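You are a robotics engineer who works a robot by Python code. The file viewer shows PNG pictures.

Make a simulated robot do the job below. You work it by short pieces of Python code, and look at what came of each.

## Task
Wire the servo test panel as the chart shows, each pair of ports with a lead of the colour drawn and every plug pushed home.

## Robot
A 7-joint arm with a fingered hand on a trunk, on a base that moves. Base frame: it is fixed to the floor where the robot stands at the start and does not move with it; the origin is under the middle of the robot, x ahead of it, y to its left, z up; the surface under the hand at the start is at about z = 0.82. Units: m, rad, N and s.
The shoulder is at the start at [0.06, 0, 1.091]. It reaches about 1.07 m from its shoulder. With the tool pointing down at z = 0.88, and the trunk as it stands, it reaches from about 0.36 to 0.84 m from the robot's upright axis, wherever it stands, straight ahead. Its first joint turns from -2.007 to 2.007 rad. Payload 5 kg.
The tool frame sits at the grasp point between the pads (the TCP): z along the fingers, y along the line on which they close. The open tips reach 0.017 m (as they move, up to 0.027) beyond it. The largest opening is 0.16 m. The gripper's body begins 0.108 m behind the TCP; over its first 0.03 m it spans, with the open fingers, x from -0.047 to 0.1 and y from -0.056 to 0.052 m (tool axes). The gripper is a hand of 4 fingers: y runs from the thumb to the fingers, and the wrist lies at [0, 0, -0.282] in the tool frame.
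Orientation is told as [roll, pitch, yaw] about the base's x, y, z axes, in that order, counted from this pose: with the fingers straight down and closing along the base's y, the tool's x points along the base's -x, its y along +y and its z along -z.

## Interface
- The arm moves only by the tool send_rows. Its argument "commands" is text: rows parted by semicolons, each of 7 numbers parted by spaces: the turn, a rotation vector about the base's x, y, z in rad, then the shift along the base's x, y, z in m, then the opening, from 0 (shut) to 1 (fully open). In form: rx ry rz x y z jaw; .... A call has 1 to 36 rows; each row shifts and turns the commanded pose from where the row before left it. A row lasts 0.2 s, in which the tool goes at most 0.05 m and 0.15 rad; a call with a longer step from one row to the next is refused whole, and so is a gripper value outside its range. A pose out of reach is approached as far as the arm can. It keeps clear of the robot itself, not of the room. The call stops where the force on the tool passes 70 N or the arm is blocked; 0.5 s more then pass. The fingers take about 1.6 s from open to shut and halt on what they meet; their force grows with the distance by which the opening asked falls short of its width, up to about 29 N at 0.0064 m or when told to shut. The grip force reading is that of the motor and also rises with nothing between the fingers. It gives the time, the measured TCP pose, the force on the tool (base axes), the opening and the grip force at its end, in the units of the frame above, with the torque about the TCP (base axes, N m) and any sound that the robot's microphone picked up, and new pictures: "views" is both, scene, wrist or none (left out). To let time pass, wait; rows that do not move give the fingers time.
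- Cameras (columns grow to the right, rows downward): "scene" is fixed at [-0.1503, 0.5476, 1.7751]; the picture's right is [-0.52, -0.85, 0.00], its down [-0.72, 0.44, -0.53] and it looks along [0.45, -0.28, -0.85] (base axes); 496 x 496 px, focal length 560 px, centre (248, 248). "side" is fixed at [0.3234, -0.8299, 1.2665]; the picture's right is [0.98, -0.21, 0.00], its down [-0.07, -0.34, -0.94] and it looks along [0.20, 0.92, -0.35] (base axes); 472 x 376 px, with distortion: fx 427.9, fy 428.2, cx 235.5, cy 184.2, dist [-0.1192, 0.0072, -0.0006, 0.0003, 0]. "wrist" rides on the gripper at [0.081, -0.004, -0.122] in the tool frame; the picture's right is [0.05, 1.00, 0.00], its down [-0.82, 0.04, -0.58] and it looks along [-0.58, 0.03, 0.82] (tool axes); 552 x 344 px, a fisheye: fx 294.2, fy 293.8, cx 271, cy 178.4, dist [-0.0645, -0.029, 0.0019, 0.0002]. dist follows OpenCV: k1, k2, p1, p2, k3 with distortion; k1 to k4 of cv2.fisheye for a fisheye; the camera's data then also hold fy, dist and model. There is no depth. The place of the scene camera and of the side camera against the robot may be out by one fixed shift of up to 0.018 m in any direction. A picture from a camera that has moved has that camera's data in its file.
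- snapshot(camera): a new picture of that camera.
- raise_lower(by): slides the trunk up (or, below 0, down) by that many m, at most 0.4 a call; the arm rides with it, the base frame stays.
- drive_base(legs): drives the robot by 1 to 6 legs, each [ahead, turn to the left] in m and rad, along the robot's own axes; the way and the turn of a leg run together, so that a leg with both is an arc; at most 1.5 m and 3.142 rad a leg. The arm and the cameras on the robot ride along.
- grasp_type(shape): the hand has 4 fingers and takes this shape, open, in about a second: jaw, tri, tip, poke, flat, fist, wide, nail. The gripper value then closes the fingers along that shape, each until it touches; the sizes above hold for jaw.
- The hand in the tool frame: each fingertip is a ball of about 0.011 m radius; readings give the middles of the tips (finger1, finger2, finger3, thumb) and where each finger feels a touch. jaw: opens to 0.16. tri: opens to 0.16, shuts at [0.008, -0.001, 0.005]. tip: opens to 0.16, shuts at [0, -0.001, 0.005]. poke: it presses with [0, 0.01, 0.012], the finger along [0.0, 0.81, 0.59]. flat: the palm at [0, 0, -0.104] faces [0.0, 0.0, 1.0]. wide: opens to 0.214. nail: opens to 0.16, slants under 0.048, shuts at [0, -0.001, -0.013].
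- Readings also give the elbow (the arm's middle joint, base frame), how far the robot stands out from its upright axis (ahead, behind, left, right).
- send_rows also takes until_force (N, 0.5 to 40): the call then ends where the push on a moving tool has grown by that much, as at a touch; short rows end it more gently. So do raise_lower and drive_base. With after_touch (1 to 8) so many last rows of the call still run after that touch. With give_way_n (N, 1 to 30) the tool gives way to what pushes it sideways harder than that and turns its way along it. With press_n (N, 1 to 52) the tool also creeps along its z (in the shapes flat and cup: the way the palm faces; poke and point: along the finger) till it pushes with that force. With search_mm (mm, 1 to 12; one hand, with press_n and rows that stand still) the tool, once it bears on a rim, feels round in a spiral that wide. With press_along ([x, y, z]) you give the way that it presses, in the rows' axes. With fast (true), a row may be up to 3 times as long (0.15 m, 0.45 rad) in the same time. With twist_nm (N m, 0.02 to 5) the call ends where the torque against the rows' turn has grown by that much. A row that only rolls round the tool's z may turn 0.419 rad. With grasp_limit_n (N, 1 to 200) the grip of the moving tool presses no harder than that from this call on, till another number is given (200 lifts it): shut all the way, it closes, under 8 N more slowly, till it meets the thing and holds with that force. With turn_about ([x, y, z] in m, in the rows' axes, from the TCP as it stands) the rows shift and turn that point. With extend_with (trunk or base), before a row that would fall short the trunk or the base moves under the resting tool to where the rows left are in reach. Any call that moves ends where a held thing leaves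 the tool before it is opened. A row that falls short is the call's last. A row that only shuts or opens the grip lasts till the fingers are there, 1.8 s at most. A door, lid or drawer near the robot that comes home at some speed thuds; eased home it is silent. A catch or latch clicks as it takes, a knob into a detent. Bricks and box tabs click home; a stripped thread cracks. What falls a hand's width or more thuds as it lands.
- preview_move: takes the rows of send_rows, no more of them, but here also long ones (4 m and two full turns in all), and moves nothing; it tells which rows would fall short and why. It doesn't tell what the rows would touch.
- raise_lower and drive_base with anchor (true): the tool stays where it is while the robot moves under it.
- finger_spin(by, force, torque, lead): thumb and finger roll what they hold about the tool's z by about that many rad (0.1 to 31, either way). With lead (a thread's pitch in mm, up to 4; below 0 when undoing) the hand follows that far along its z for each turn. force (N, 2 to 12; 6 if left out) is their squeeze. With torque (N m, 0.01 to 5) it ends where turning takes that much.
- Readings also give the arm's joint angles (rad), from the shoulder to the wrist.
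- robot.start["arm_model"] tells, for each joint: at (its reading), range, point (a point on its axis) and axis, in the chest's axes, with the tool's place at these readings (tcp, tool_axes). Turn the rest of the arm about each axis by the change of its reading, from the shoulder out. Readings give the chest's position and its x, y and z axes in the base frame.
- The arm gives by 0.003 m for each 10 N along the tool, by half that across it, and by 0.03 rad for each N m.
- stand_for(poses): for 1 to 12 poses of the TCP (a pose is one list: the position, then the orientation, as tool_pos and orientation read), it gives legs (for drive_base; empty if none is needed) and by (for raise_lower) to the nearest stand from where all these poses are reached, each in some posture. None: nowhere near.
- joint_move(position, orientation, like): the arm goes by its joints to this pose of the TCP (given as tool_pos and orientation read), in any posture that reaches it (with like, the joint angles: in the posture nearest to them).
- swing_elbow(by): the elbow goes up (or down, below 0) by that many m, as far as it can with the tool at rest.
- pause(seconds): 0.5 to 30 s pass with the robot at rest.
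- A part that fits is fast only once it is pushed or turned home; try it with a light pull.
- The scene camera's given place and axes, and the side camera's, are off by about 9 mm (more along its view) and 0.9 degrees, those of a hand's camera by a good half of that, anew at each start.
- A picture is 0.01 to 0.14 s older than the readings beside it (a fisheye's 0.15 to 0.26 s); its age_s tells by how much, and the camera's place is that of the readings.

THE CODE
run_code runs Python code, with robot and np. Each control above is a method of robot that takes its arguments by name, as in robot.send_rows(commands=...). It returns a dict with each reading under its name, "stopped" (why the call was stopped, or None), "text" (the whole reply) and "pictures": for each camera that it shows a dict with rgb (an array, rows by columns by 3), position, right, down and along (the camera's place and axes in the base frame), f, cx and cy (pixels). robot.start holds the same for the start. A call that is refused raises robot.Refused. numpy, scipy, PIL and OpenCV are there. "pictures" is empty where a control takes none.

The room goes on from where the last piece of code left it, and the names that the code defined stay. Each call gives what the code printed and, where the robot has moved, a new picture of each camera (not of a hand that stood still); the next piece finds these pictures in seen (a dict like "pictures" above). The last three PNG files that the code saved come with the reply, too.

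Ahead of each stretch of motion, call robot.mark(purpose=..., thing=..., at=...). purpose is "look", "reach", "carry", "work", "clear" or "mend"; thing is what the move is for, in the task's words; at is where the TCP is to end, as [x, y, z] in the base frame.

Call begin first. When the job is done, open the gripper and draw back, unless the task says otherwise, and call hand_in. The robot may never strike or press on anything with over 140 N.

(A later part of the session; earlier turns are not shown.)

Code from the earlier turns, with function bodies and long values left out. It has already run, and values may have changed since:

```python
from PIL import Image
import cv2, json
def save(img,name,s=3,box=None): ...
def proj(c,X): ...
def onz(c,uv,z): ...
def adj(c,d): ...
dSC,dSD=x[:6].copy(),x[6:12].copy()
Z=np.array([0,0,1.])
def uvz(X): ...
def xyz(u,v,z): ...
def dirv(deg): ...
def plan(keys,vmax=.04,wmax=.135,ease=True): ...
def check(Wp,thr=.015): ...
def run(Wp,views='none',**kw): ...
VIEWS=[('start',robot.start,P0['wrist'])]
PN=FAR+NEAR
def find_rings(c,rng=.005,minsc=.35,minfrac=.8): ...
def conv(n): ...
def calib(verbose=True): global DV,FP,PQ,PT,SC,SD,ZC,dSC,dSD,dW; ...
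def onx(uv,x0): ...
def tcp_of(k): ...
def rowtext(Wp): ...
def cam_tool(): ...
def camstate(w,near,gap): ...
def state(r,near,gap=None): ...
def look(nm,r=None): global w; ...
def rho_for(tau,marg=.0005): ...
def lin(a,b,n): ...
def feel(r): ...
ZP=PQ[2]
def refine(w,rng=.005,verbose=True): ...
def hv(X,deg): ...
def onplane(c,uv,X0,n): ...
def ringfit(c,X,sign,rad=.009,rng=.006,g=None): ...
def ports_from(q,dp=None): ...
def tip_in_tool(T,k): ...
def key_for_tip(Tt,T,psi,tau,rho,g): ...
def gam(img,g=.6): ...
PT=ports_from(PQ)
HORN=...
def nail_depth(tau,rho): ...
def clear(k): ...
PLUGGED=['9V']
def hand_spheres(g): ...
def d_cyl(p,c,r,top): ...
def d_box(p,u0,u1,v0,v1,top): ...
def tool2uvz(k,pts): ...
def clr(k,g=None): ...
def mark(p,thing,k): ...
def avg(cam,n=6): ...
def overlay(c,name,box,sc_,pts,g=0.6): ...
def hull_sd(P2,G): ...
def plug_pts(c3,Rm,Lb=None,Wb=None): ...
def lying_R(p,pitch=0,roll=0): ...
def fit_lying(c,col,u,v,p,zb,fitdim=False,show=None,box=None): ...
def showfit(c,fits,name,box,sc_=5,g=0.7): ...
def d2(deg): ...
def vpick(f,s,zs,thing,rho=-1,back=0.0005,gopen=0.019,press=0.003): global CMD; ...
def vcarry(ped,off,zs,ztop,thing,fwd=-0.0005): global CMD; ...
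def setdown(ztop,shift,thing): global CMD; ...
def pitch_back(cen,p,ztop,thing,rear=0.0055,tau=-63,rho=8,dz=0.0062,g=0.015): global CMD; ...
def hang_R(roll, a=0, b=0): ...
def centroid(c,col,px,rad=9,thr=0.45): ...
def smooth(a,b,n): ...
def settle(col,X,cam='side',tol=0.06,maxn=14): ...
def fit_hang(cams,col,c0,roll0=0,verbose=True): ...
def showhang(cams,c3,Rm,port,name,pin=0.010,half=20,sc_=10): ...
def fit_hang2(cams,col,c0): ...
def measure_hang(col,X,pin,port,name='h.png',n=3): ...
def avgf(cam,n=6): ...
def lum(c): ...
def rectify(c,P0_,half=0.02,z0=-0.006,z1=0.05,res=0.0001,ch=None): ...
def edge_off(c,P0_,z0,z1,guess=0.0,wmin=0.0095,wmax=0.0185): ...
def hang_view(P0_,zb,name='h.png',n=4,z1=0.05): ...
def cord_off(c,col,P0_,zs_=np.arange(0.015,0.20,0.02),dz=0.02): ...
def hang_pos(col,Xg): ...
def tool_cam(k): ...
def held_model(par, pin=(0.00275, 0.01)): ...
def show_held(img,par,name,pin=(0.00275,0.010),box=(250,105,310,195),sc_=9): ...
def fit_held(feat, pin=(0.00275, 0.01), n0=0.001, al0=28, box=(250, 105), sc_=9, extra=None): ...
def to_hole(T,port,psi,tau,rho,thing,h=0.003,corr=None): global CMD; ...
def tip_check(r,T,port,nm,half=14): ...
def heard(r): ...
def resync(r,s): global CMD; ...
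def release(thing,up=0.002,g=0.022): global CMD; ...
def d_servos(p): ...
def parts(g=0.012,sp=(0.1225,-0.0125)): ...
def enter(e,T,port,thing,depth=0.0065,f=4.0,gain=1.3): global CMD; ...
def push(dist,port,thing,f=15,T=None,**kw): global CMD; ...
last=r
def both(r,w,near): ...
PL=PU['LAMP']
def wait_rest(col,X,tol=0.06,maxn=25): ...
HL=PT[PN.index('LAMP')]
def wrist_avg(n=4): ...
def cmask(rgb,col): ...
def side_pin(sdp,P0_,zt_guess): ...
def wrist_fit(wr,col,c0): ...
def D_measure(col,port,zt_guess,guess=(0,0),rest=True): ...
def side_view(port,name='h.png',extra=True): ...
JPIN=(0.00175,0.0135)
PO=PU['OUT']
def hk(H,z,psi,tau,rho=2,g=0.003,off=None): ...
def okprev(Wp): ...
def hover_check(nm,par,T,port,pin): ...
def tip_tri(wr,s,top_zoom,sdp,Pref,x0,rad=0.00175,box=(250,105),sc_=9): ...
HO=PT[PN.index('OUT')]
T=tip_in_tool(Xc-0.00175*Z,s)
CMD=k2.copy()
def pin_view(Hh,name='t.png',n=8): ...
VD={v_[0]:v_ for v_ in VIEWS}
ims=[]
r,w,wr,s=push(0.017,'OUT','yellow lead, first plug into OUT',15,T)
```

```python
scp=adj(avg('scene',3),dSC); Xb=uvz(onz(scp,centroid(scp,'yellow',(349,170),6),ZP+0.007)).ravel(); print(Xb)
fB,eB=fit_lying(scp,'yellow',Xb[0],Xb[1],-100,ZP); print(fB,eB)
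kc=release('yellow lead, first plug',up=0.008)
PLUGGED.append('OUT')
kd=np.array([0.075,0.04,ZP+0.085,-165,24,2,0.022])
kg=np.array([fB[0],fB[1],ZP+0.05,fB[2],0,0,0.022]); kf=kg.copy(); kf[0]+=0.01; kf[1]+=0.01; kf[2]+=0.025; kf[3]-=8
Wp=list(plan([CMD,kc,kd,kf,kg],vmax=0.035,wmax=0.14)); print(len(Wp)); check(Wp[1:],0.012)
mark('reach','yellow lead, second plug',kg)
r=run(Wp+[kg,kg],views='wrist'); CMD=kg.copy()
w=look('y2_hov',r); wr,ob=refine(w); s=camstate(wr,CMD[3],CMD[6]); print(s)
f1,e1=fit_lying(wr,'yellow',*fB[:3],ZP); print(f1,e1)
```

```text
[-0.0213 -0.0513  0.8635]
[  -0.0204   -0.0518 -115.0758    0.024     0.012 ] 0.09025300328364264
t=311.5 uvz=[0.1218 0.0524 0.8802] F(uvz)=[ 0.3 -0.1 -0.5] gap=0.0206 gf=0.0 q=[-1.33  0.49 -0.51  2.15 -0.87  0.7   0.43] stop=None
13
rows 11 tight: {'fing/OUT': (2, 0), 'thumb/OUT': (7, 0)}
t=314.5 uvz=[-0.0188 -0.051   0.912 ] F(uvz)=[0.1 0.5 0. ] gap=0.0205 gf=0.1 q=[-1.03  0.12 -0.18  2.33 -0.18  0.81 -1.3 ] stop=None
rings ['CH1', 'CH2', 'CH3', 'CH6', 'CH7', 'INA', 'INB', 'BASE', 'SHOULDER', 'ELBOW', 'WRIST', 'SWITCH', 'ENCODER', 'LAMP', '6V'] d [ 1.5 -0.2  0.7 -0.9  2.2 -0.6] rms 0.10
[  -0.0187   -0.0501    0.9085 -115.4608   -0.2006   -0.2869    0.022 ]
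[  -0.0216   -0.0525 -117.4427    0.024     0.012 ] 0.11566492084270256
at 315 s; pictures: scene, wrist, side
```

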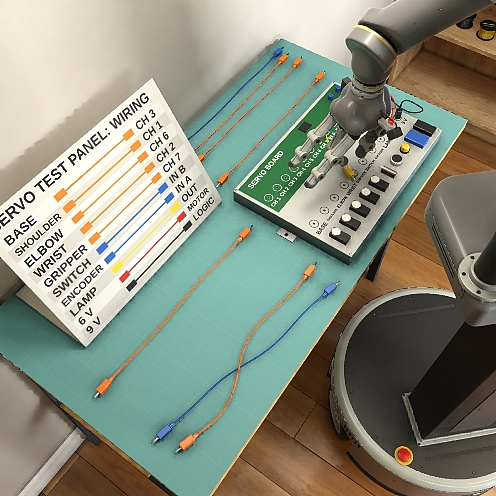

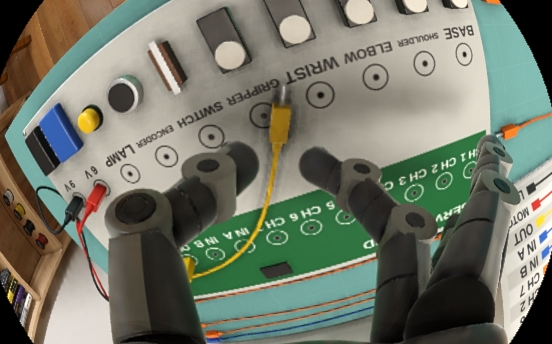

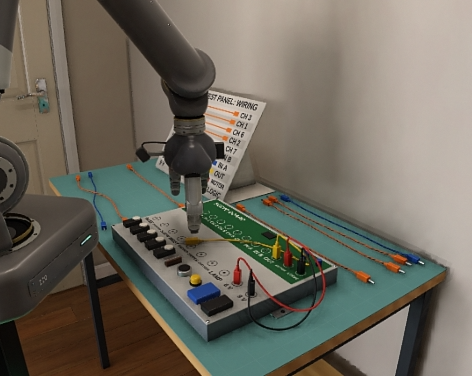

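```python
def to_horn(off,hi,psi,thing,fwd=0.0005,lat=0.0,via=None):
    global CMD
    hc=HORN[hi][:2]; zt=ZP+0.0133; cen=hc+fwd*d2(psi)+lat*d2(psi+90)
    uv=cen-off[0]*d2(psi)-off[1]*d2(psi+90)
    k1=CMD.copy(); k1[2]+=0.007
    k3=np.array([uv[0],uv[1],zt+0.0137+0.004,psi,0,-1,0.007]); k3[:2]+=0.0008*(uv-CMD[:2])/np.linalg.norm(uv-CMD[:2])
    k2=k3.copy(); k2[:2]-=0.036*d2(psi); k2[:2]+=0.15*(CMD[:2]-k2[:2]); k2[3]+=0.2*(CMD[3]-psi); k2[2]-=0.002
    Wp=list(plan([CMD,k1]+(via or [])+[k2,k3],vmax=0.016,wmax=0.13))
    mark('carry',thing,k3)
    r=run(Wp+[k3,k3],views='wrist',grasp_limit_n=4); CMD=k3.copy(); feel(r)
    w=look('horn',r); wr,ob=refine(w); s=camstate(wr,CMD[3],CMD[6]); return r,wr,s,cen
r=vpick(f1,s,ZP,'yellow lead, second plug',back=-0.0005,press=0.0032)
w=look('y2_pk',r); wr,ob=refine(w); s=camstate(wr,CMD[3],CMD[6]); print(s)
fh,eh=fit_lying(wr,'yellow',*f1[:3],ZP)
off=np.array([(fh[:2]-s[:2])@d2(s[3]),(fh[:2]-s[:2])@d2(s[3]+90),0]); print(fh,off)
if 0.0105<r['finger_gap']<0.0145 and abs(off[0])<0.005:
    r,wr,s,cen=to_horn(off,3,-94,'yellow lead, second plug')
    fh,eh=fit_lying(wr,'yellow',s[0],s[1],s[3],s[2]-0.0137); print(s,fh,(fh[:2]-cen)*1000)
    showfit(wr,[(xyz(fh[0],fh[1],s[2]-0.0077),lying_R(fh[2]))],'w.png',(210,95,350,205),5)
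```

```text
t=317.4 uvz=[-0.0211 -0.054   0.8738] F(uvz)=[ 0.4 -1.9  3.2] gap=0.0111 gf=4.1 q=[-1.03  0.21 -0.17  2.35 -0.15  0.69 -1.21] stop=None
['moment: [-0.09, 0.0, -0.04]', 'fingertips: [[0.0303, 0.1073, -0.0024], [-0.0004, 0.0151, 0.0045], [-0.0296, 0.1072, -0.0021], [0.0008, -0.0169, 0.0035]]', 'touch: [-, [0.0002, 0.0058, 0.0062], -, [-0.0007, -0.0135, 0.0132]]', "joints allow a turn about the tool's z of: [4.887, -1.92]"]
rings ['CH5', 'CH6', 'CH7', 'INA', 'INB', 'BASE', 'SHOULDER', 'ELBOW', 'WRIST', '6V'] d [ 0.8 -1.5  1.3 -0.   3.  -1.2] rms 0.10
[  -0.0213   -0.0533    0.8702 -117.7534   -0.2148   -1.3429    0.007 ]
[  -0.0213   -0.0531 -117.7153    0.024     0.012 ] [-0.0002 -0.0001  0.    ]
t=319.5 uvz=[-0.052  -0.1105  0.8933] F(uvz)=[-0.1  0.   0.7] gap=0.0106 gf=4.2 q=[-1.06  0.04 -0.06  2.49 -0.22  0.71 -1.45] stop=None
['moment: [-0.01, 0.0, -0.01]', 'fingertips: [[0.0292, 0.1049, -0.0011], [-0.0004, 0.0151, 0.0045], [-0.03, 0.1056, -0.001], [0.0008, -0.0169, 0.0035]]', 'touch: [-, [0.0, 0.0066, 0.0071], -, [0.0, -0.006, 0.0056]]', "joints allow a turn about the tool's z of: [4.014, -1.047]"]
rings ['CH2', 'CH3', 'CH4', 'CH5', 'CH6', 'CH7', 'BASE', 'SHOULDER', 'WRIST', 'LAMP', '6V'] d [ 1.2  0.9  1.9  0.7  4.5 -1.5] rms 0.24
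[ -0.0523  -0.1103   0.8902 -94.4095  -0.2469  -1.3596   0.007 ] [ -0.0524  -0.1106 -94.4528   0.024    0.012 ] [1.5975 0.2406]
at 320 s; pictures: scene, wrist, side, w.png
```

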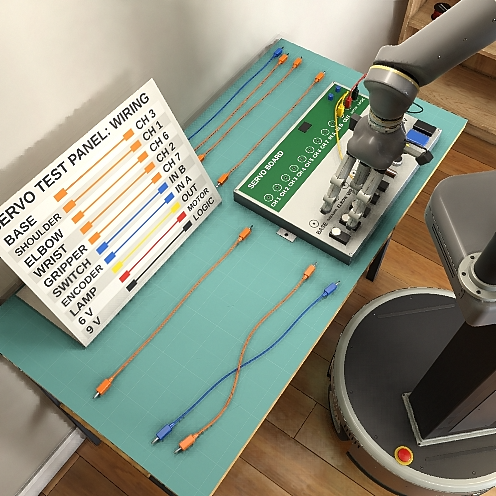

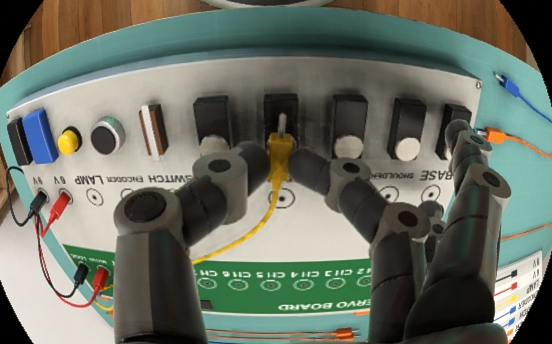

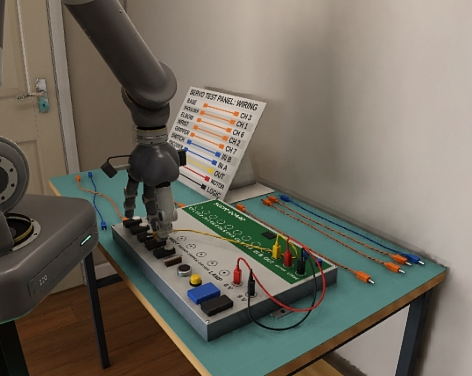

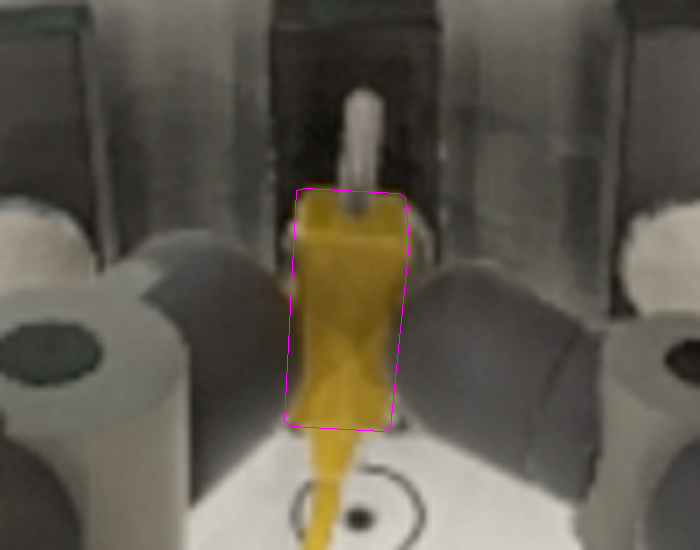

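```python
def regrip_look(nm,col,cen,p,ztop,r,useref=True):
    w=look(nm,r)
    if useref:
        wr,ob=refine(w); s=camstate(wr,CMD[3],CMD[6])
    else: wr=w; s=camstate(w,CMD[3],CMD[6])
    st=state(r,CMD[3]); zt=(s[2]+st[2])/2
    f,er=fit_lying(wr,col,cen[0],cen[1],p,ztop+(s[2]-zt))
    rear=0.012-(f[:2]-s[:2])@d2(f[2]); left=(f[:2]-s[:2])@d2(f[2]+90)
    print('plug',f[:3],'rms %.2f from rear %.1f left %.1f above axis %.1f relyaw %.1f'%(er,rear*1000,left*1000,(zt-ztop-0.006)*1000,(f[2]-CMD[3]+180)%360-180))
    showfit(wr,[(xyz(f[0],f[1],ztop+(s[2]-zt)+.006),lying_R(f[2]))],'w.png',(210,95,350,205),5)
    return f,s,rear,left,zt-ztop-0.006
r=setdown(ZP+0.0133,np.array([-0.0012,0.0]),'yellow lead, second plug')
r=pitch_back(cen+np.array([0,-0.0012]),-95,ZP+0.0133,'yellow lead, second plug',rear=0.005,tau=-61,rho=6.3,dz=0.007,g=0.016)
f,s,rear,left,up=regrip_look('y2_rg','yellow',cen,-100,ZP+0.0133,r)
```

```text
t=320.4 uvz=[-0.0549 -0.1109  0.8888] F(uvz)=[-0.6 -0.3  1.9] gap=0.0106 gf=3.6 q=[-1.06  0.06 -0.06  2.5  -0.21  0.69 -1.44] stop=None
['moment: [0.01, 0.0, 0.03]', 'fingertips: [[0.0292, 0.1049, -0.0011], [-0.0004, 0.0151, 0.0045], [-0.03, 0.1056, -0.001], [0.0008, -0.0169, 0.0035]]', 'touch: [-, [0.0005, 0.0061, 0.0065], -, [0.0008, -0.0059, 0.0064]]', "joints allow a turn about the tool's z of: [4.014, -1.047]"]
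t=323.3 uvz=[-0.0523 -0.0989  0.88  ] F(uvz)=[-1.   1.6  3.3] gap=0.0152 gf=0.1 q=[-0.87  0.83 -0.04  1.73 -0.49  2.02 -2.28] stop=None
['moment: [-0.04, -0.04, -0.01]', 'fingertips: [[0.0301, 0.1249, -0.015], [-0.0001, 0.0194, 0.0074], [-0.0307, 0.1216, -0.0121], [0.0013, -0.0206, 0.004]]', 'touch: [-, -, -, [-0.0088, -0.0304, 0.0031]]', "joints allow a turn about the tool's z of: [6.283, -1.396]"]
rings ['ELBOW', 'WRIST', 'GRIPPER', 'ENCODER', 'LAMP', '6V'] d [ 1.4 -0.8 -1.8  0.  -0.5 -2.5] rms 0.03
plug [  -0.0562   -0.1104 -111.2845] rms 0.17 from rear 3.6 left -0.8 above axis 3.3 relyaw -16.3
at 323 s; pictures: scene, wrist, side, w.png
```

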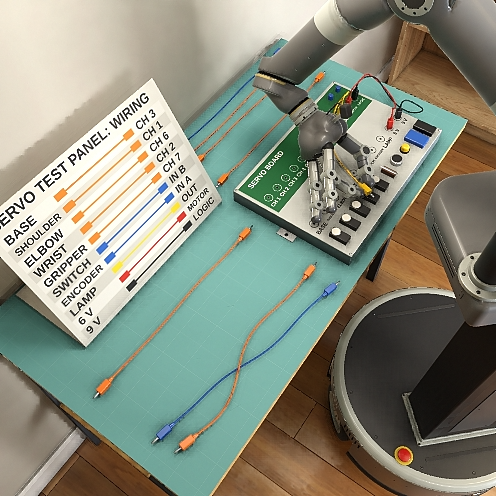

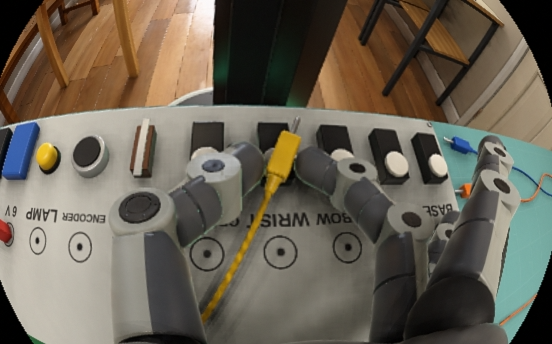

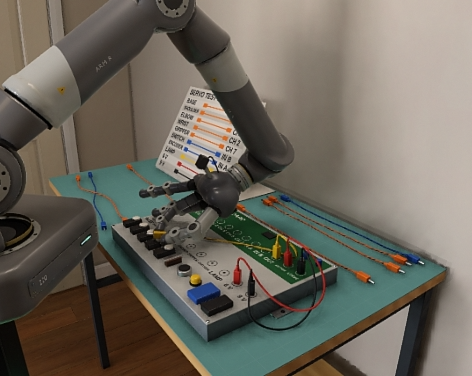

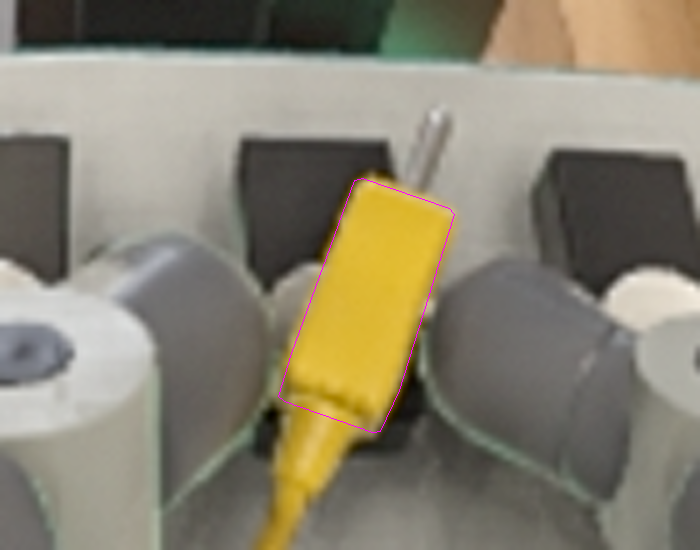

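```python
print(s,clr([*s[:2],ZP+0.0226,*s[3:6],0.016]))
def best_on_horn(f,psis,rears=(0.0055,0.007),taus=((-61,5),(-57,3),(-53,1.5))):
    out=[]
    for psi in psis:
      for rr in rears:
        for lat in (-0.001,0,0.001):
          for tau,rho in taus:
            uv=f[:2]-(0.012-rr)*d2(f[2])+lat*d2(f[2]+90)
            for z in np.arange(0.018,0.027,0.0002):
                if all(min(v_[0] for v_ in clr([uv[0],uv[1],ZP+z,psi,tau,rho,g_]).values())>=0 for g_ in(0.012,0.015)): break
            out.append((round(z+0.0148*np.sin(np.radians(rho)),4),round(z,4),psi,rr,lat,tau,rho,np.round(uv,4)))
    out.sort(key=lambda x:x[0]); return out
for x in best_on_horn(f,(-95,-100,-105))[:16]: print(x)
```

```text
[ -0.0524  -0.1028   0.8795 -95.2452 -61.0765   5.7385   0.016 ] {'th': (0.1, 3), 'fi': (2.2, 0), 'nail': (4.7, 0), 'sp': (5.6, 0)}
(np.float64(0.0218), np.float64(0.021), -95, 0.007, 0, -57, 3, array([-0.0544, -0.1057]))
(np.float64(0.022), np.float64(0.0212), -95, 0.0055, -0.001, -57, 3, array([-0.0548, -0.1039]))
(np.float64(0.022), np.float64(0.0212), -95, 0.0055, 0, -57, 3, array([-0.0539, -0.1043]))
(np.float64(0.022), np.float64(0.0212), -100, 0.0055, -0.001, -57, 3, array([-0.0548, -0.1039]))
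(np.float64(0.0222), np.float64(0.0218), -95, 0.0055, -0.001, -53, 1.5, array([-0.0548, -0.1039]))
(np.float64(0.0222), np.float64(0.0218), -95, 0.0055, 0, -53, 1.5, array([-0.0539, -0.1043]))
(np.float64(0.0222), np.float64(0.0218), -95, 0.007, -0.001, -53, 1.5, array([-0.0553, -0.1053]))
(np.float64(0.0222), np.float64(0.0218), -95, 0.007, 0, -53, 1.5, array([-0.0544, -0.1057]))
(np.float64(0.0222), np.float64(0.0218), -100, 0.0055, -0.001, -53, 1.5, array([-0.0548, -0.1039]))
(np.float64(0.0222), np.float64(0.0214), -100, 0.0055, 0, -57, 3, array([-0.0539, -0.1043]))
(np.float64(0.0222), np.float64(0.0218), -100, 0.0055, 0, -53, 1.5, array([-0.0539, -0.1043]))
(np.float64(0.0222), np.float64(0.0218), -100, 0.007, -0.001, -53, 1.5, array([-0.0553, -0.1053]))
(np.float64(0.0222), np.float64(0.0214), -100, 0.007, 0, -57, 3, array([-0.0544, -0.1057]))
(np.float64(0.0222), np.float64(0.0218), -100, 0.007, 0, -53, 1.5, array([-0.0544, -0.1057]))
(np.float64(0.0222), np.float64(0.0218), -105, 0.0055, -0.001, -53, 1.5, array([-0.0548, -0.1039]))
(np.float64(0.0222), np.float64(0.0218), -105, 0.0055, 0, -53, 1.5, array([-0.0539, -0.1043]))
at 323 s; pictures: none, as the robot has not moved
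```

```python
def close_firm(nm,thing,lim=8):
    global CMD
    k2=CMD.copy(); k2[6]=0.005
    mark('reach',thing,k2)
    r=run([CMD,k2,k2,k2],grasp_limit_n=lim,views='wrist'); CMD=k2.copy(); feel(r)
    w=look(nm,r); save(gam(w['rgb'],0.8),'w2.png',5,(210,95,350,205)); return r,w
print(CMD)
k1=CMD.copy(); k1[:2]+=[-0.002,-0.0028]; k1[2]=ZP+0.0202; k1[3:6]=[-100,-58,3.7]
km=(CMD+k1)/2; km[2]+=0.0008
mark('reach','yellow lead, second plug',k1)
r=run([CMD,km,k1,k1],views='wrist'); CMD=k1.copy(); feel(r)
f,s,rear,left,up=regrip_look('y2_rg2','yellow',f[:2],f[2],ZP+0.0133,r)
if 0.0048<rear<0.009 and up<0.0035: r,w=close_firm('y2_gr','yellow lead, second plug')
```

```text
[ -0.0533  -0.1051   0.8768 -95.     -61.       6.3      0.016 ]
t=324.1 uvz=[-0.0532 -0.1026  0.8809] F(uvz)=[-1.5  1.2  3.1] gap=0.0152 gf=0.0 q=[-0.87  0.79 -0.08  1.78 -0.41  1.94 -2.19] stop=None
['moment: [-0.06, -0.04, 0.05]', 'fingertips: [[0.0301, 0.1249, -0.015], [-0.0001, 0.0194, 0.0074], [-0.0307, 0.1216, -0.0121], [-0.0005, -0.0208, 0.0037]]', 'touch: [-, -, -, [-0.0072, -0.0329, 0.0043]]', "joints allow a turn about the tool's z of: [6.283, -1.571]"]
rings ['ELBOW', 'WRIST', 'GRIPPER', 'ENCODER', 'LAMP'] d [ 2.5 -0.5 -0.4 11.4  0.3 23.1] rms 0.17
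plug [  -0.0564   -0.1103 -111.849 ] rms 0.20 from rear 6.2 left -0.7 above axis 3.2 relyaw -11.8
t=325.6 uvz=[-0.0537 -0.1018  0.8801] F(uvz)=[0.2 0.9 4.7] gap=0.0082 gf=7.4 q=[-0.87  0.78 -0.08  1.79 -0.4   1.93 -2.19] stop=None
['moment: [0.37, 0.02, -0.01]', 'fingertips: [[0.0305, 0.1048, -0.0001], [-0.0005, 0.0132, 0.0064], [-0.0304, 0.1101, -0.0044], [0.0012, -0.0172, 0.0047]]', 'touch: [-, [0.0005, 0.0051, 0.0062], [-0.0384, 0.1093, 0.0011], [-0.0009, -0.0078, 0.0049]]', "joints allow a turn about the tool's z of: [6.283, -1.571]"]
at 326 s; pictures: scene, wrist, side, w.png, w2.png
```

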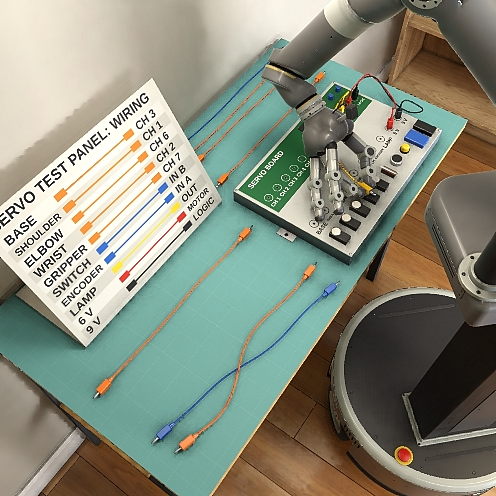

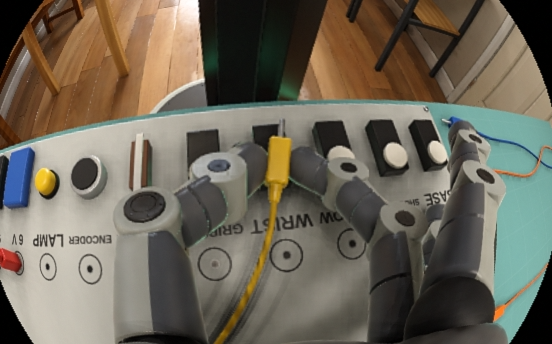

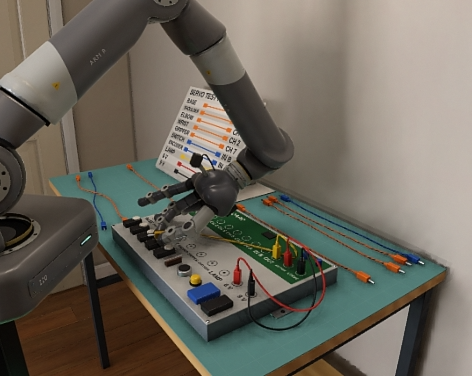

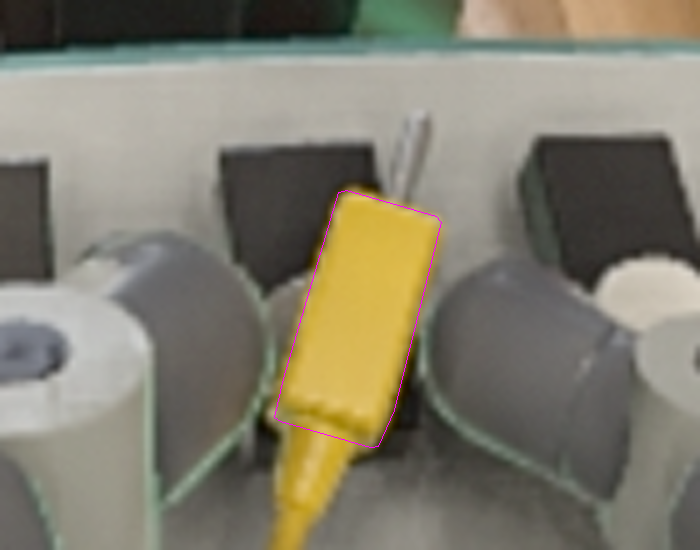

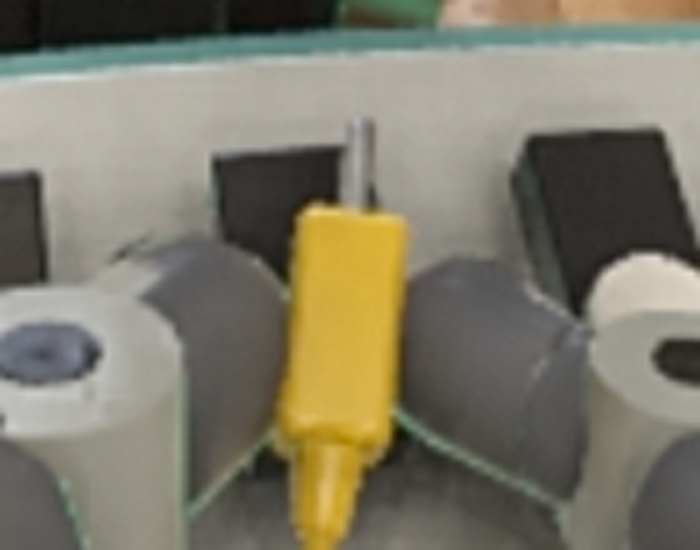

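```python
g=0.003
ks=[CMD,
 np.array([CMD[0],CMD[1]+0.002,ZP+0.05,-100,-57,4,g]),
 np.array([0.0,-0.07,ZP+0.14,-118,-38,4,g]),
 np.array([0.13,-0.01,ZP+0.24,-150,2,2,g]),
 np.array([0.21,-0.01,ZP+0.21,-160,22,2,g]),
 np.array([0.155,-0.045,ZP+0.125,-162,31,2,g]),
 np.array([PL[0],PL[1],ZP+0.052,-162,32,2,g])]
Wp=list(plan(ks,vmax=0.04,wmax=0.135)); print(len(Wp)); check(Wp[2:],0.012)
def hover_pics(nm,port,dz=0.022):
    w=look(nm); wa=wrist_avg(3); w['rgb']=np.clip((wa['rgb']*3+w['rgb'])/4,0,255).astype(np.uint8); wr,ob=refine(w); s=camstate(wr,CMD[3],CMD[6]); print(s,state(last,CMD[3]))
    i2=cv2.resize(np.ascontiguousarray(gam(w['rgb'],0.65)[105:195,250:310]),None,fx=9,fy=9,interpolation=cv2.INTER_CUBIC)
    sdp=adj(avgf('side',5),dSD); Hh=PT[PN.index(port)]
    Y,xs,zs,e_=rectify(sdp,Hh,half=0.016,z0=-0.006,z1=0.0588,res=0.00008); Y=Y[:810]
    im=gam(np.clip(Y*(235/np.percentile(Y,97)),0,255).astype(np.uint8),0.8).copy(); im[::6,len(xs)//2]=(255,0,255)
    for zz in np.arange(0,0.058,0.01): im[min(np.argmin(abs(zs-zz)),809),::8]=(255,0,255)
    cv_=np.zeros((810,540+im.shape[1],3),np.uint8); cv_[:,:540]=i2; cv_[:im.shape[0],540:]=im
    Image.fromarray(cv_).save('w.png'); print('side axis',np.round(e_,2),'centre col',540+len(xs)//2,'12.5 px/mm; z=0 at row',np.argmin(abs(zs)))
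    return w,wr,s,sdp
if okprev(Wp):
    mark('carry','yellow lead, second plug to LAMP',ks[-1])
    r=run(Wp+[ks[-1]]*2,views='wrist',grasp_limit_n=16); CMD=ks[-1].copy(); feel(r)
    w,wr,s,sdp=hover_pics('y_lamp','LAMP')
```

```text
22
rows 19 tight: {}
every row is in reach
t=330.5 uvz=[ 0.1087 -0.0599  0.9139] F(uvz)=[ 0.5 -0.  -0.4] gap=0.0081 gf=7.3 q=[-0.88  0.09  0.02  2.53 -1.22  0.75  0.5 ] stop=None
['moment: [-0.01, -0.01, -0.04]', 'fingertips: [[0.0299, 0.094, 0.0053], [0.0001, 0.0129, 0.006], [-0.0298, 0.0937, 0.004], [0.0012, -0.0172, 0.0047]]', 'touch: [-, [-0.0006, 0.0059, 0.0062], -, [-0.0015, -0.0068, 0.0036]]', "joints allow a turn about the tool's z of: [2.443, -3.491]"]
rings ['CH6', 'CH7', 'INA', 'INB', 'OUT', 'MOTOR', 'ENCODER', 'LAMP', '6V'] d [-1.  -1.3  2.7  0.7  1.2  3.2] rms 0.13
[   0.1111   -0.0599    0.9109 -162.2436   31.9502    1.8425    0.003 ] [   0.1102   -0.0591    0.909  -162.4909   31.874     1.8005    0.0081]
side axis [0.55 0.84] centre col 740 12.5 px/mm; z=0 at row 735
at 330 s; pictures: scene, wrist, side, w.png
```

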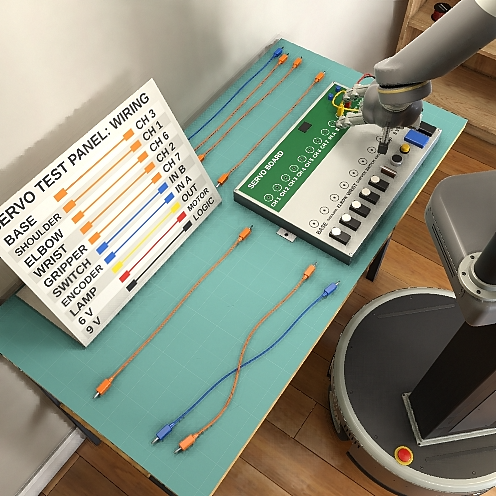

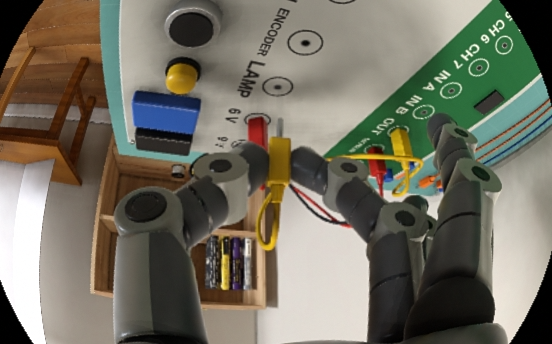

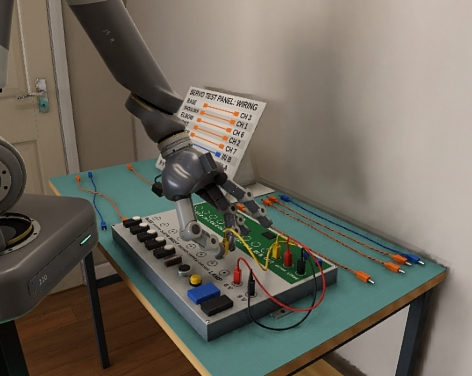

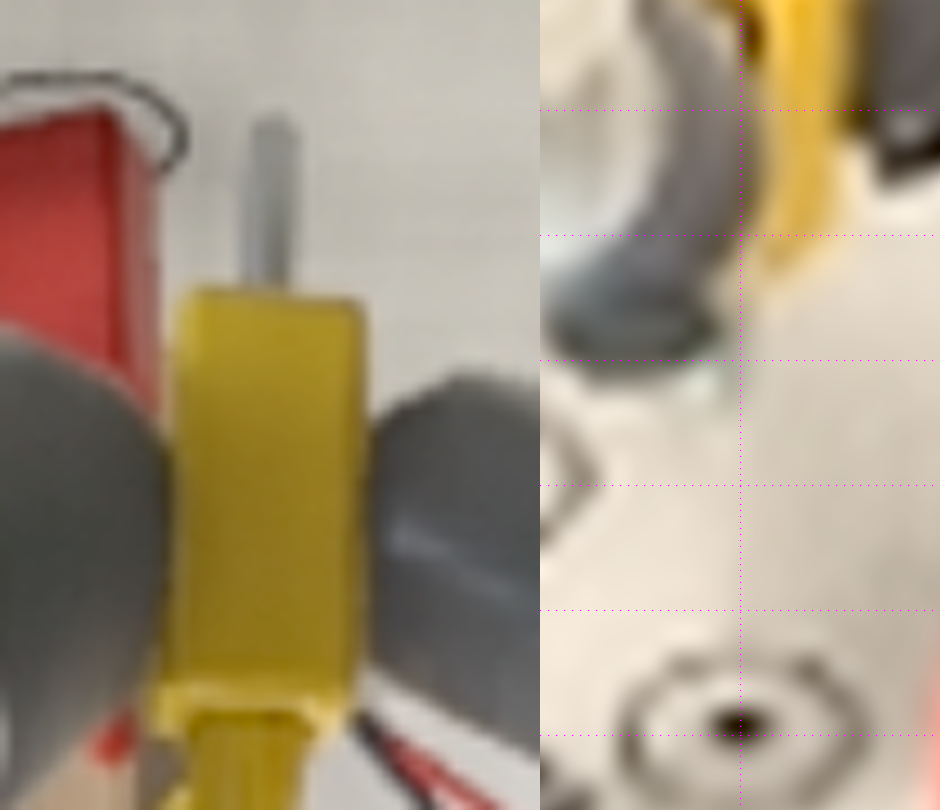

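```python
s2=(s+state(last,CMD[3]))/2
T=tip_tri(wr,s,(276,118),sdp,HL,-0.0018)
par,Tf=fit_held(dict(tip=(276,118),fl=(186,288),fr=(360,298),rl=(165,683),rr=(350,690),rb=728),pin=JPIN,n0=0.002,al0=42)
T=(T+Tf)/2
kk=key_for_tip(T,HL+0.003*Z,-170,33,0.5,0.003); print(kk)
if okprev(list(lin(CMD,kk-[0,0,0.014,0,0,0,0],4))):
    r=to_hole(T,'LAMP',-170,33,0.5,'yellow lead, second plug to LAMP',corr=np.array([0,0,-0.0005]))
    w,wr,s,e=tip_check(r,T,'LAMP','y_lamp2'); pin_view(HL,'h.png')
```

```text
tip [ 0.1071 -0.0598  0.8835] rel ref [-3.2 -0.1 27. ] T [0.0176 0.0004 0.0213] len 27.6 ang 39.6
par [ 0.6  0.1  2.2 43.4  0.8 -1.7] sd [0.4 0.2 0.7 0.8 0.3 1.7] tip [0.0181 0.0005 0.0207] res [ 0.  -0.1 -1.5  1.1  1.5  0.7 -0.9 -0.7  1.1 -0.1 -1.7 -0.9  0.2 -0.2]
[   0.114    -0.0598    0.8868 -170.       33.        0.5       0.003 ]
every row is in reach
t=331.9 uvz=[ 0.1138 -0.0606  0.8918] F(uvz)=[-0.3 -0.2  0.1] gap=0.0081 gf=6.8 q=[-0.97  0.21 -0.06  2.47 -1.19  0.8   0.6 ] stop=None
rings ['CH7', 'INA', 'OUT', 'MOTOR', 'ENCODER', 'LAMP'] d [ 0.4 -1.5  1.   0.7  0.2  1. ] rms 0.15
state [   0.1159   -0.0594    0.8891 -170.2429   32.7106    0.5674    0.003 ] tip err mm [1.8 0.4 5.4]
[0.55 0.84]
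[ 0.29 -0.96]
at 332 s; pictures: scene, wrist, side, t.png, h.png
```

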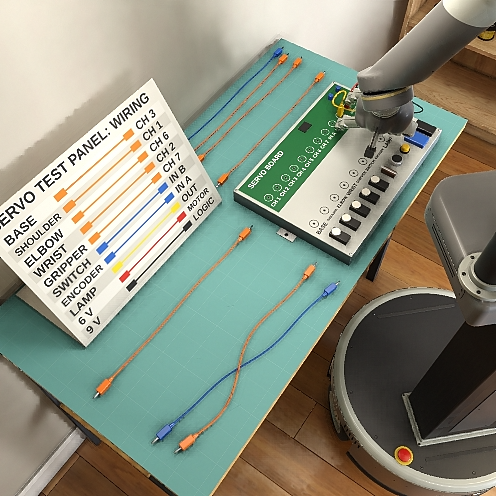

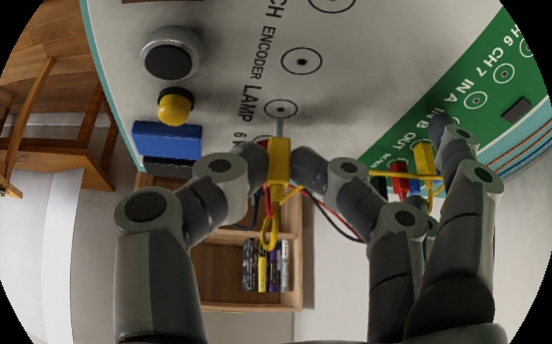

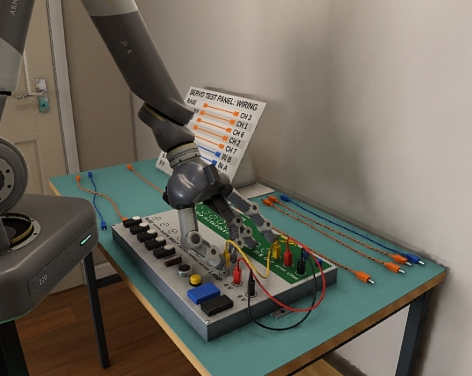

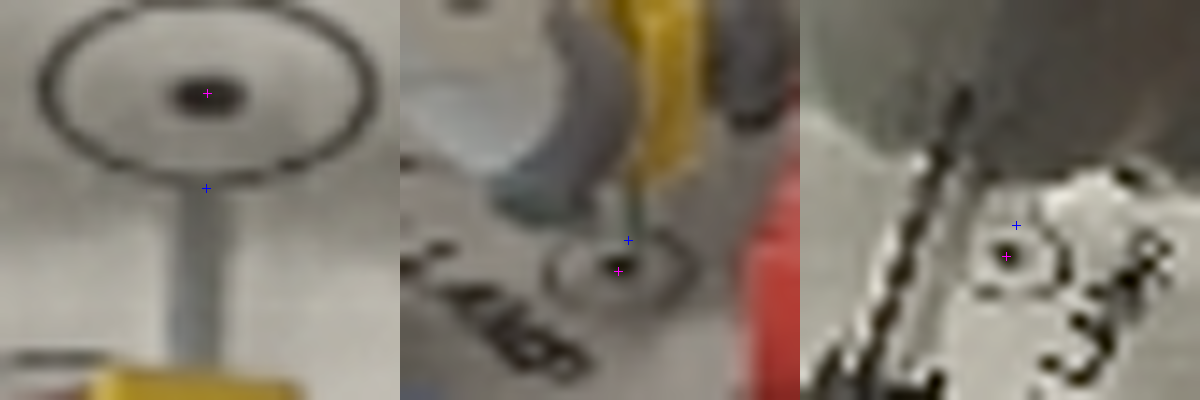

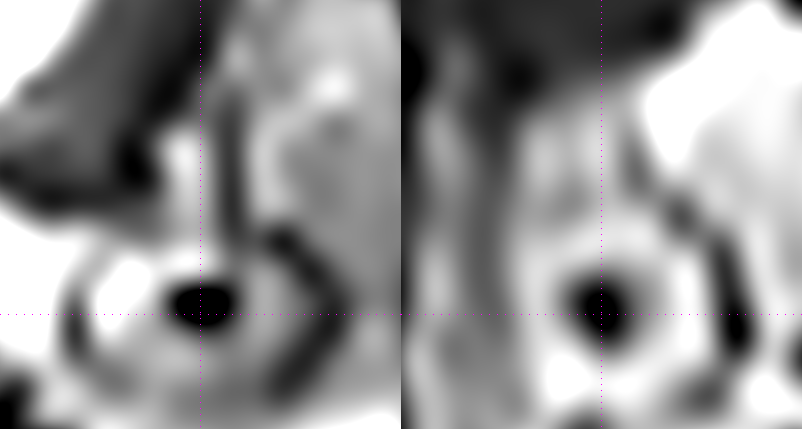

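```python
r,w,wr,s,dep=enter(np.array([0.0018,0.0004,0.005]),T,'LAMP','yellow lead, second plug into LAMP',depth=0.006,f=3.5,gain=1.2)
feel(r); print(state(r,CMD[3]),CMD)
overlay(wr,'w.png',(245,90,315,190),7,[HL],0.6)
```

```text
t=333.9 uvz=[ 0.1102 -0.0616  0.885 ] F(uvz)=[-0.3 -0.5  1. ] gap=0.0081 gf=11.2 q=[-0.98  0.23 -0.05  2.47 -1.21  0.79  0.64] stop=stopped in row 8: the force on the tool changed by as much as was asked; the commanded pose now lies on the row's line, as far along as the tool got
rings ['CH7', 'INA', 'OUT', 'ENCODER', 'LAMP'] d [-0.8 -0.8  0.9 -0.1 -1.4  0.3] rms 0.09
tip depth mm 2.4 []
['moment: [0.0, 0.02, 0.01]', 'fingertips: [[0.0298, 0.0951, 0.0038], [0.0001, 0.0129, 0.006], [-0.0302, 0.0949, 0.0035], [0.0004, -0.0164, 0.0044]]', 'touch: [[0.0355, 0.0947, 0.0125], [0.0001, 0.0061, 0.0069], -, [-0.0002, -0.0058, 0.0037]]', "joints allow a turn about the tool's z of: [2.443, -3.665]"]
[   0.1118   -0.0611    0.8801 -170.4006   32.7178    0.5785    0.0081] [   0.1118   -0.0603    0.8795 -170.       33.        0.5       0.003 ]
at 334 s; pictures: scene, wrist, side, w.png
```

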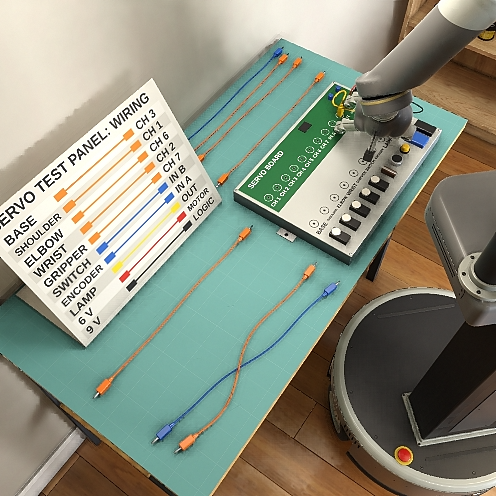

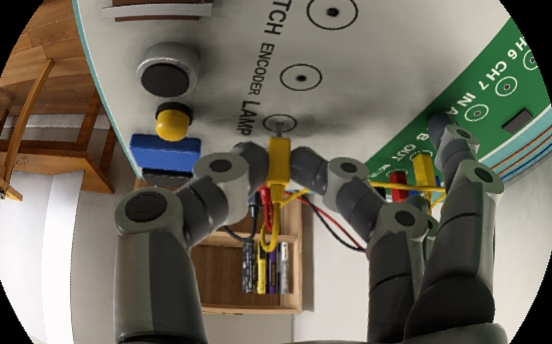

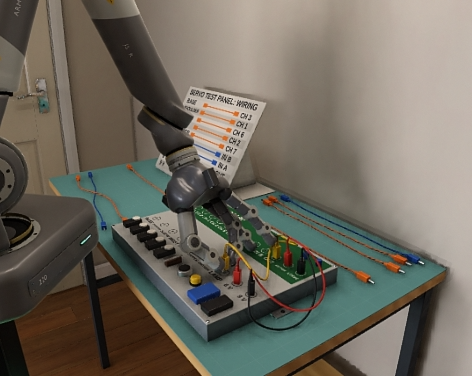

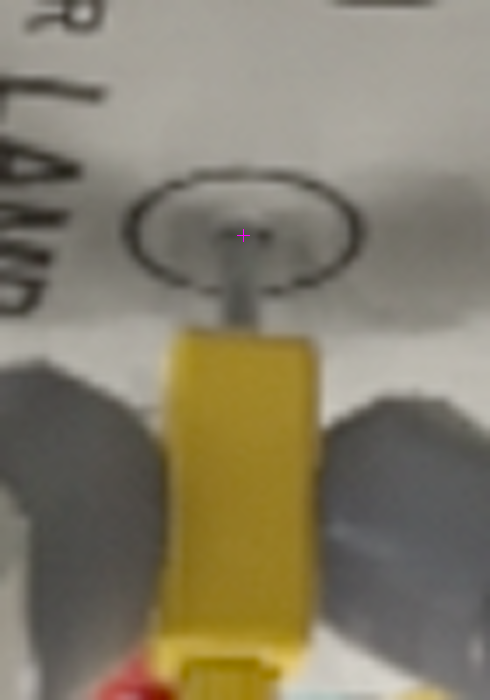

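```python
print(s)
k1=CMD.copy(); k1[:2]+=0.0028*d2(-170); k1[2]-=0.0028; k1[4]=14
k2=k1.copy(); k2[2]=ZP+0.0155
mark('work','yellow lead, second plug into LAMP',k2)
r=run(list(lin(CMD,k1,5))+list(lin(k1,k2,4))[1:]+[k2],views='wrist',grasp_limit_n=16); CMD=k2.copy(); feel(r); print(heard(r))
w=look('y_lamp3',r); wr,ob=refine(w); s=camstate(wr,CMD[3],CMD[6]); print(s,state(r,CMD[3]))
overlay(wr,'w.png',(245,90,315,190),7,[HL],0.6)
```

```text
[   0.1126   -0.0597    0.8813 -170.1938   32.674     0.666     0.003 ]
t=336.0 uvz=[ 0.1096 -0.0593  0.8815] F(uvz)=[ 2.3 -0.2  7.6] gap=0.0080 gf=16.1 q=[-0.69  0.17 -0.01  2.42 -0.64  0.6  -0.02] stop=None
['moment: [-0.05, -0.07, -0.01]', 'fingertips: [[0.0301, 0.0941, 0.0058], [0.0001, 0.0129, 0.006], [-0.0301, 0.0935, 0.0041], [0.0005, -0.0149, 0.0033]]', 'touch: [-, [0.0001, 0.0052, 0.006], -, [0.0002, -0.0057, 0.0034]]', "joints allow a turn about the tool's z of: [4.189, -3.142]"]
[]
rings ['CH6', 'CH7', 'INA', 'OUT', 'ENCODER', 'LAMP'] d [ 0.2 -0.6  1.9  0.2  0.1 -0.5] rms 0.10
[   0.1113   -0.0594    0.8772 -170.2162   14.2376    0.7415    0.003 ] [   0.1096   -0.059     0.8764 -170.1875   14.2678    0.7219    0.008 ]
at 336 s; pictures: scene, wrist, side, w.png
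```

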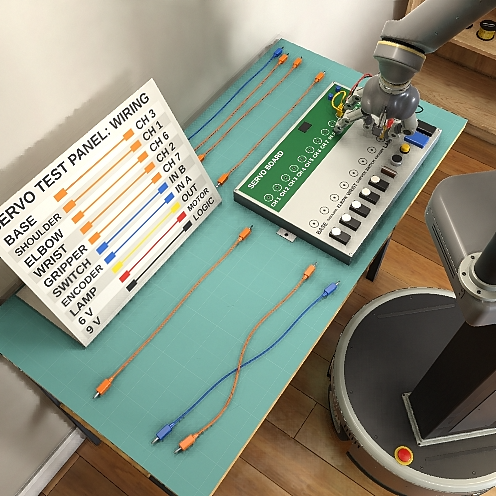

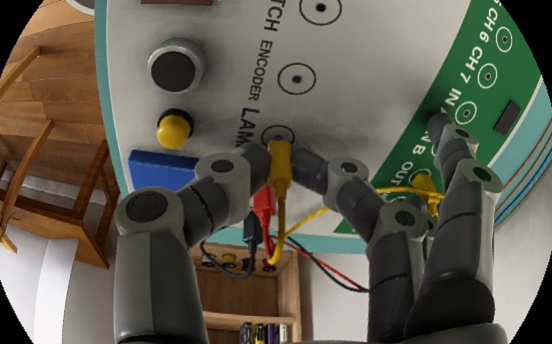

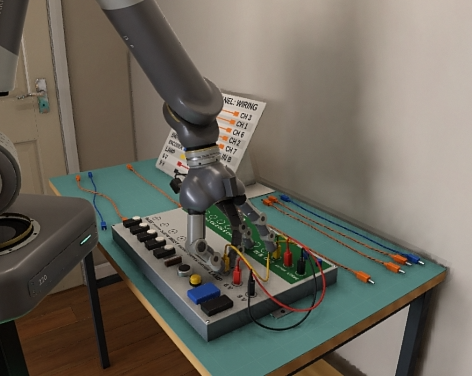

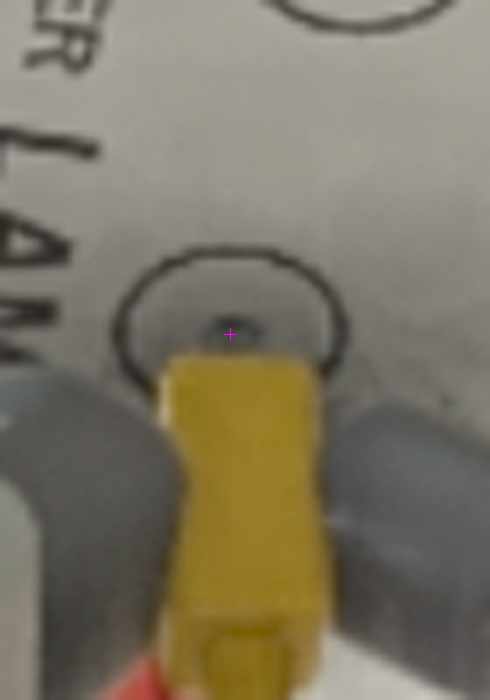

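```python
k1=CMD.copy(); k1[2]=0.8758; k2=k1.copy(); k2[6]=0.016; k3=k2.copy(); k3[2]+=0.0062; k3[:2]+=0.0008*d2(-170)
mark('work','yellow lead, second plug into LAMP',k3)
r=run([CMD,k1,k2,(k2+k3)/2,k3,k3],views='wrist'); CMD=k3.copy(); feel(r)
w=look('y_lamp4',r); wr,ob=refine(w); s=camstate(wr,CMD[3],CMD[6]); print(s,state(r,CMD[3]))
def stand_overlay(wr,port,gap,name='w.png',roll=None,box=(245,100,315,200),sc_=7):
    Hh=PT[PN.index(port)]; roll=CMD[3] if roll is None else roll
    im=cv2.resize(np.ascontiguousarray(gam(wr['rgb'],0.65)[box[1]:box[3],box[0]:box[2]]),None,fx=sc_,fy=sc_,interpolation=cv2.INTER_CUBIC)
    cor=np.array([Hh+(gap+z)*Z+0.006*(a*dirv(roll)+b*dirv(roll+90)) for z in(0,0.024) for a in(-1,1) for b in(-1,1)])
    q=((proj(wr,cor)-box[:2]+.5)*sc_).astype(int)
    for i in range(8):
        for j in range(i):
            if bin(i^j).count('1')==1: cv2.line(im,tuple(map(int,q[i])),tuple(map(int,q[j])),(0,255,255),1)
    Image.fromarray(im).save(name)
stand_overlay(wr,'LAMP',0.007); side_view('LAMP')
```

```text
t=337.9 uvz=[ 0.1105 -0.0676  0.8852] F(uvz)=[  3.  -12.   -4.7] gap=0.0164 gf=0.0 q=[-0.68  0.16 -0.    2.42 -0.62  0.65 -0.05] stop=None
['moment: [-0.13, 0.52, -0.53]', 'fingertips: [[0.0295, 0.1242, -0.0155], [0.0001, 0.0207, 0.0069], [-0.0297, 0.1188, -0.0104], [0.0, -0.021, 0.004]]', 'touch: [-, [-0.0002, 0.0118, 0.0079], [-0.0308, 0.1235, -0.0026], -]', "joints allow a turn about the tool's z of: [3.142, -2.967]"]
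rings ['CH6', 'CH7', 'INA', 'INB', 'ENCODER', 'LAMP'] d [ 0.4 -0.9  0.7 -0.  -1.4  0.7] rms 0.11
[   0.1108   -0.0669    0.8814 -171.2654   13.7484   -0.618     0.016 ] [   0.1105   -0.0675    0.8801 -171.3489   13.6375   -0.7238    0.0164]
at 339 s; pictures: scene, wrist, side, w.png, h.png
```

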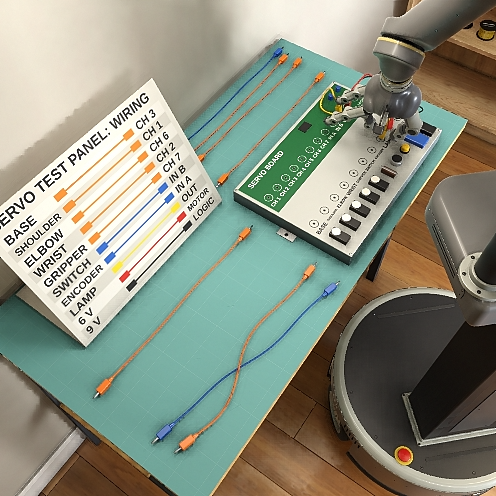

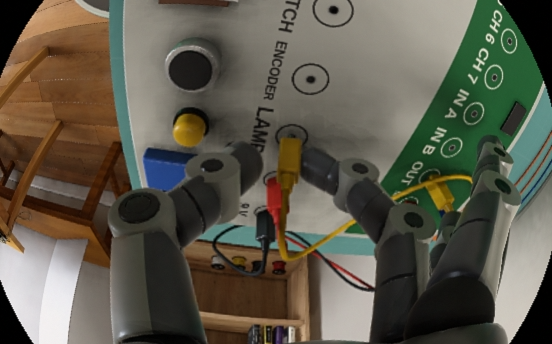

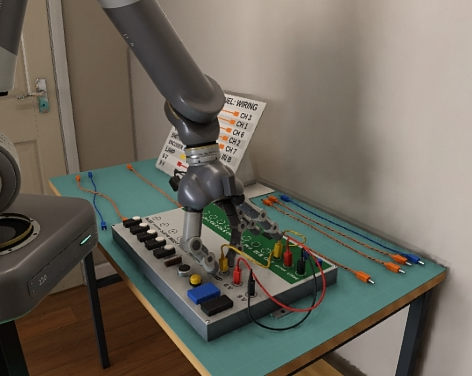

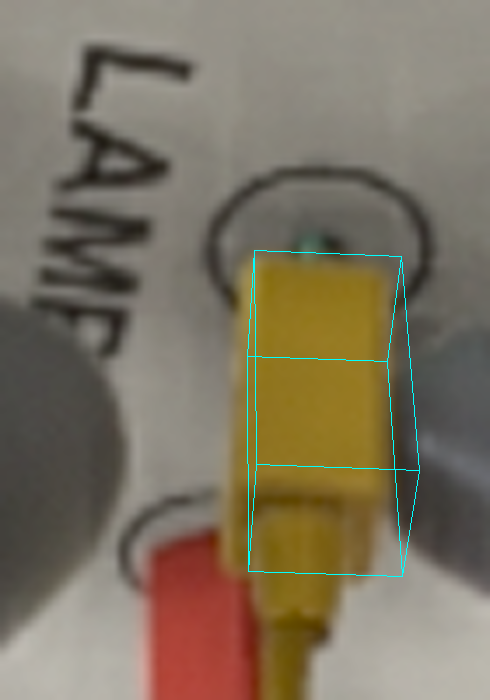

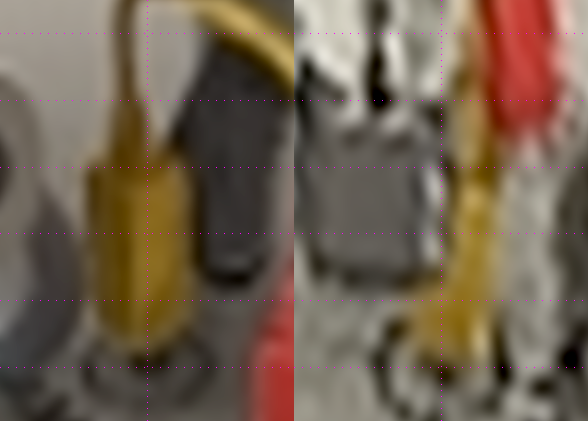

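```python
st=state(r,CMD[3])
print(np.round(tool2uvz(s,[[-0.0297,0.1188,-0.0104],[-0.0308,0.1235,-0.0026],[0.0295,0.1242,-0.0155]])-[0,0,ZP],4), PO)
sdp=adj(avg('side',4),dSD); scp=adj(avg('scene',4),dSC)
pp_=[xyz(*p_) for p_ in tool2uvz(s,[[-0.0297,0.1188,-0.0104],[-0.0308,0.1235,-0.0026]])]
overlay(sdp,'sd.png',(240,205,320,275),10,pp_+[HO],0.6)
save(gam(w['rgb'],0.6),'w.png',6,(380,120,530,260))
```

```text
[[0.1188 0.0546 0.046 ]
 [0.121  0.0596 0.0386]
 [0.06   0.0509 0.0368]] [0.1217 0.0539 0.8565]
at 342 s; pictures: sd.png, w.png
```

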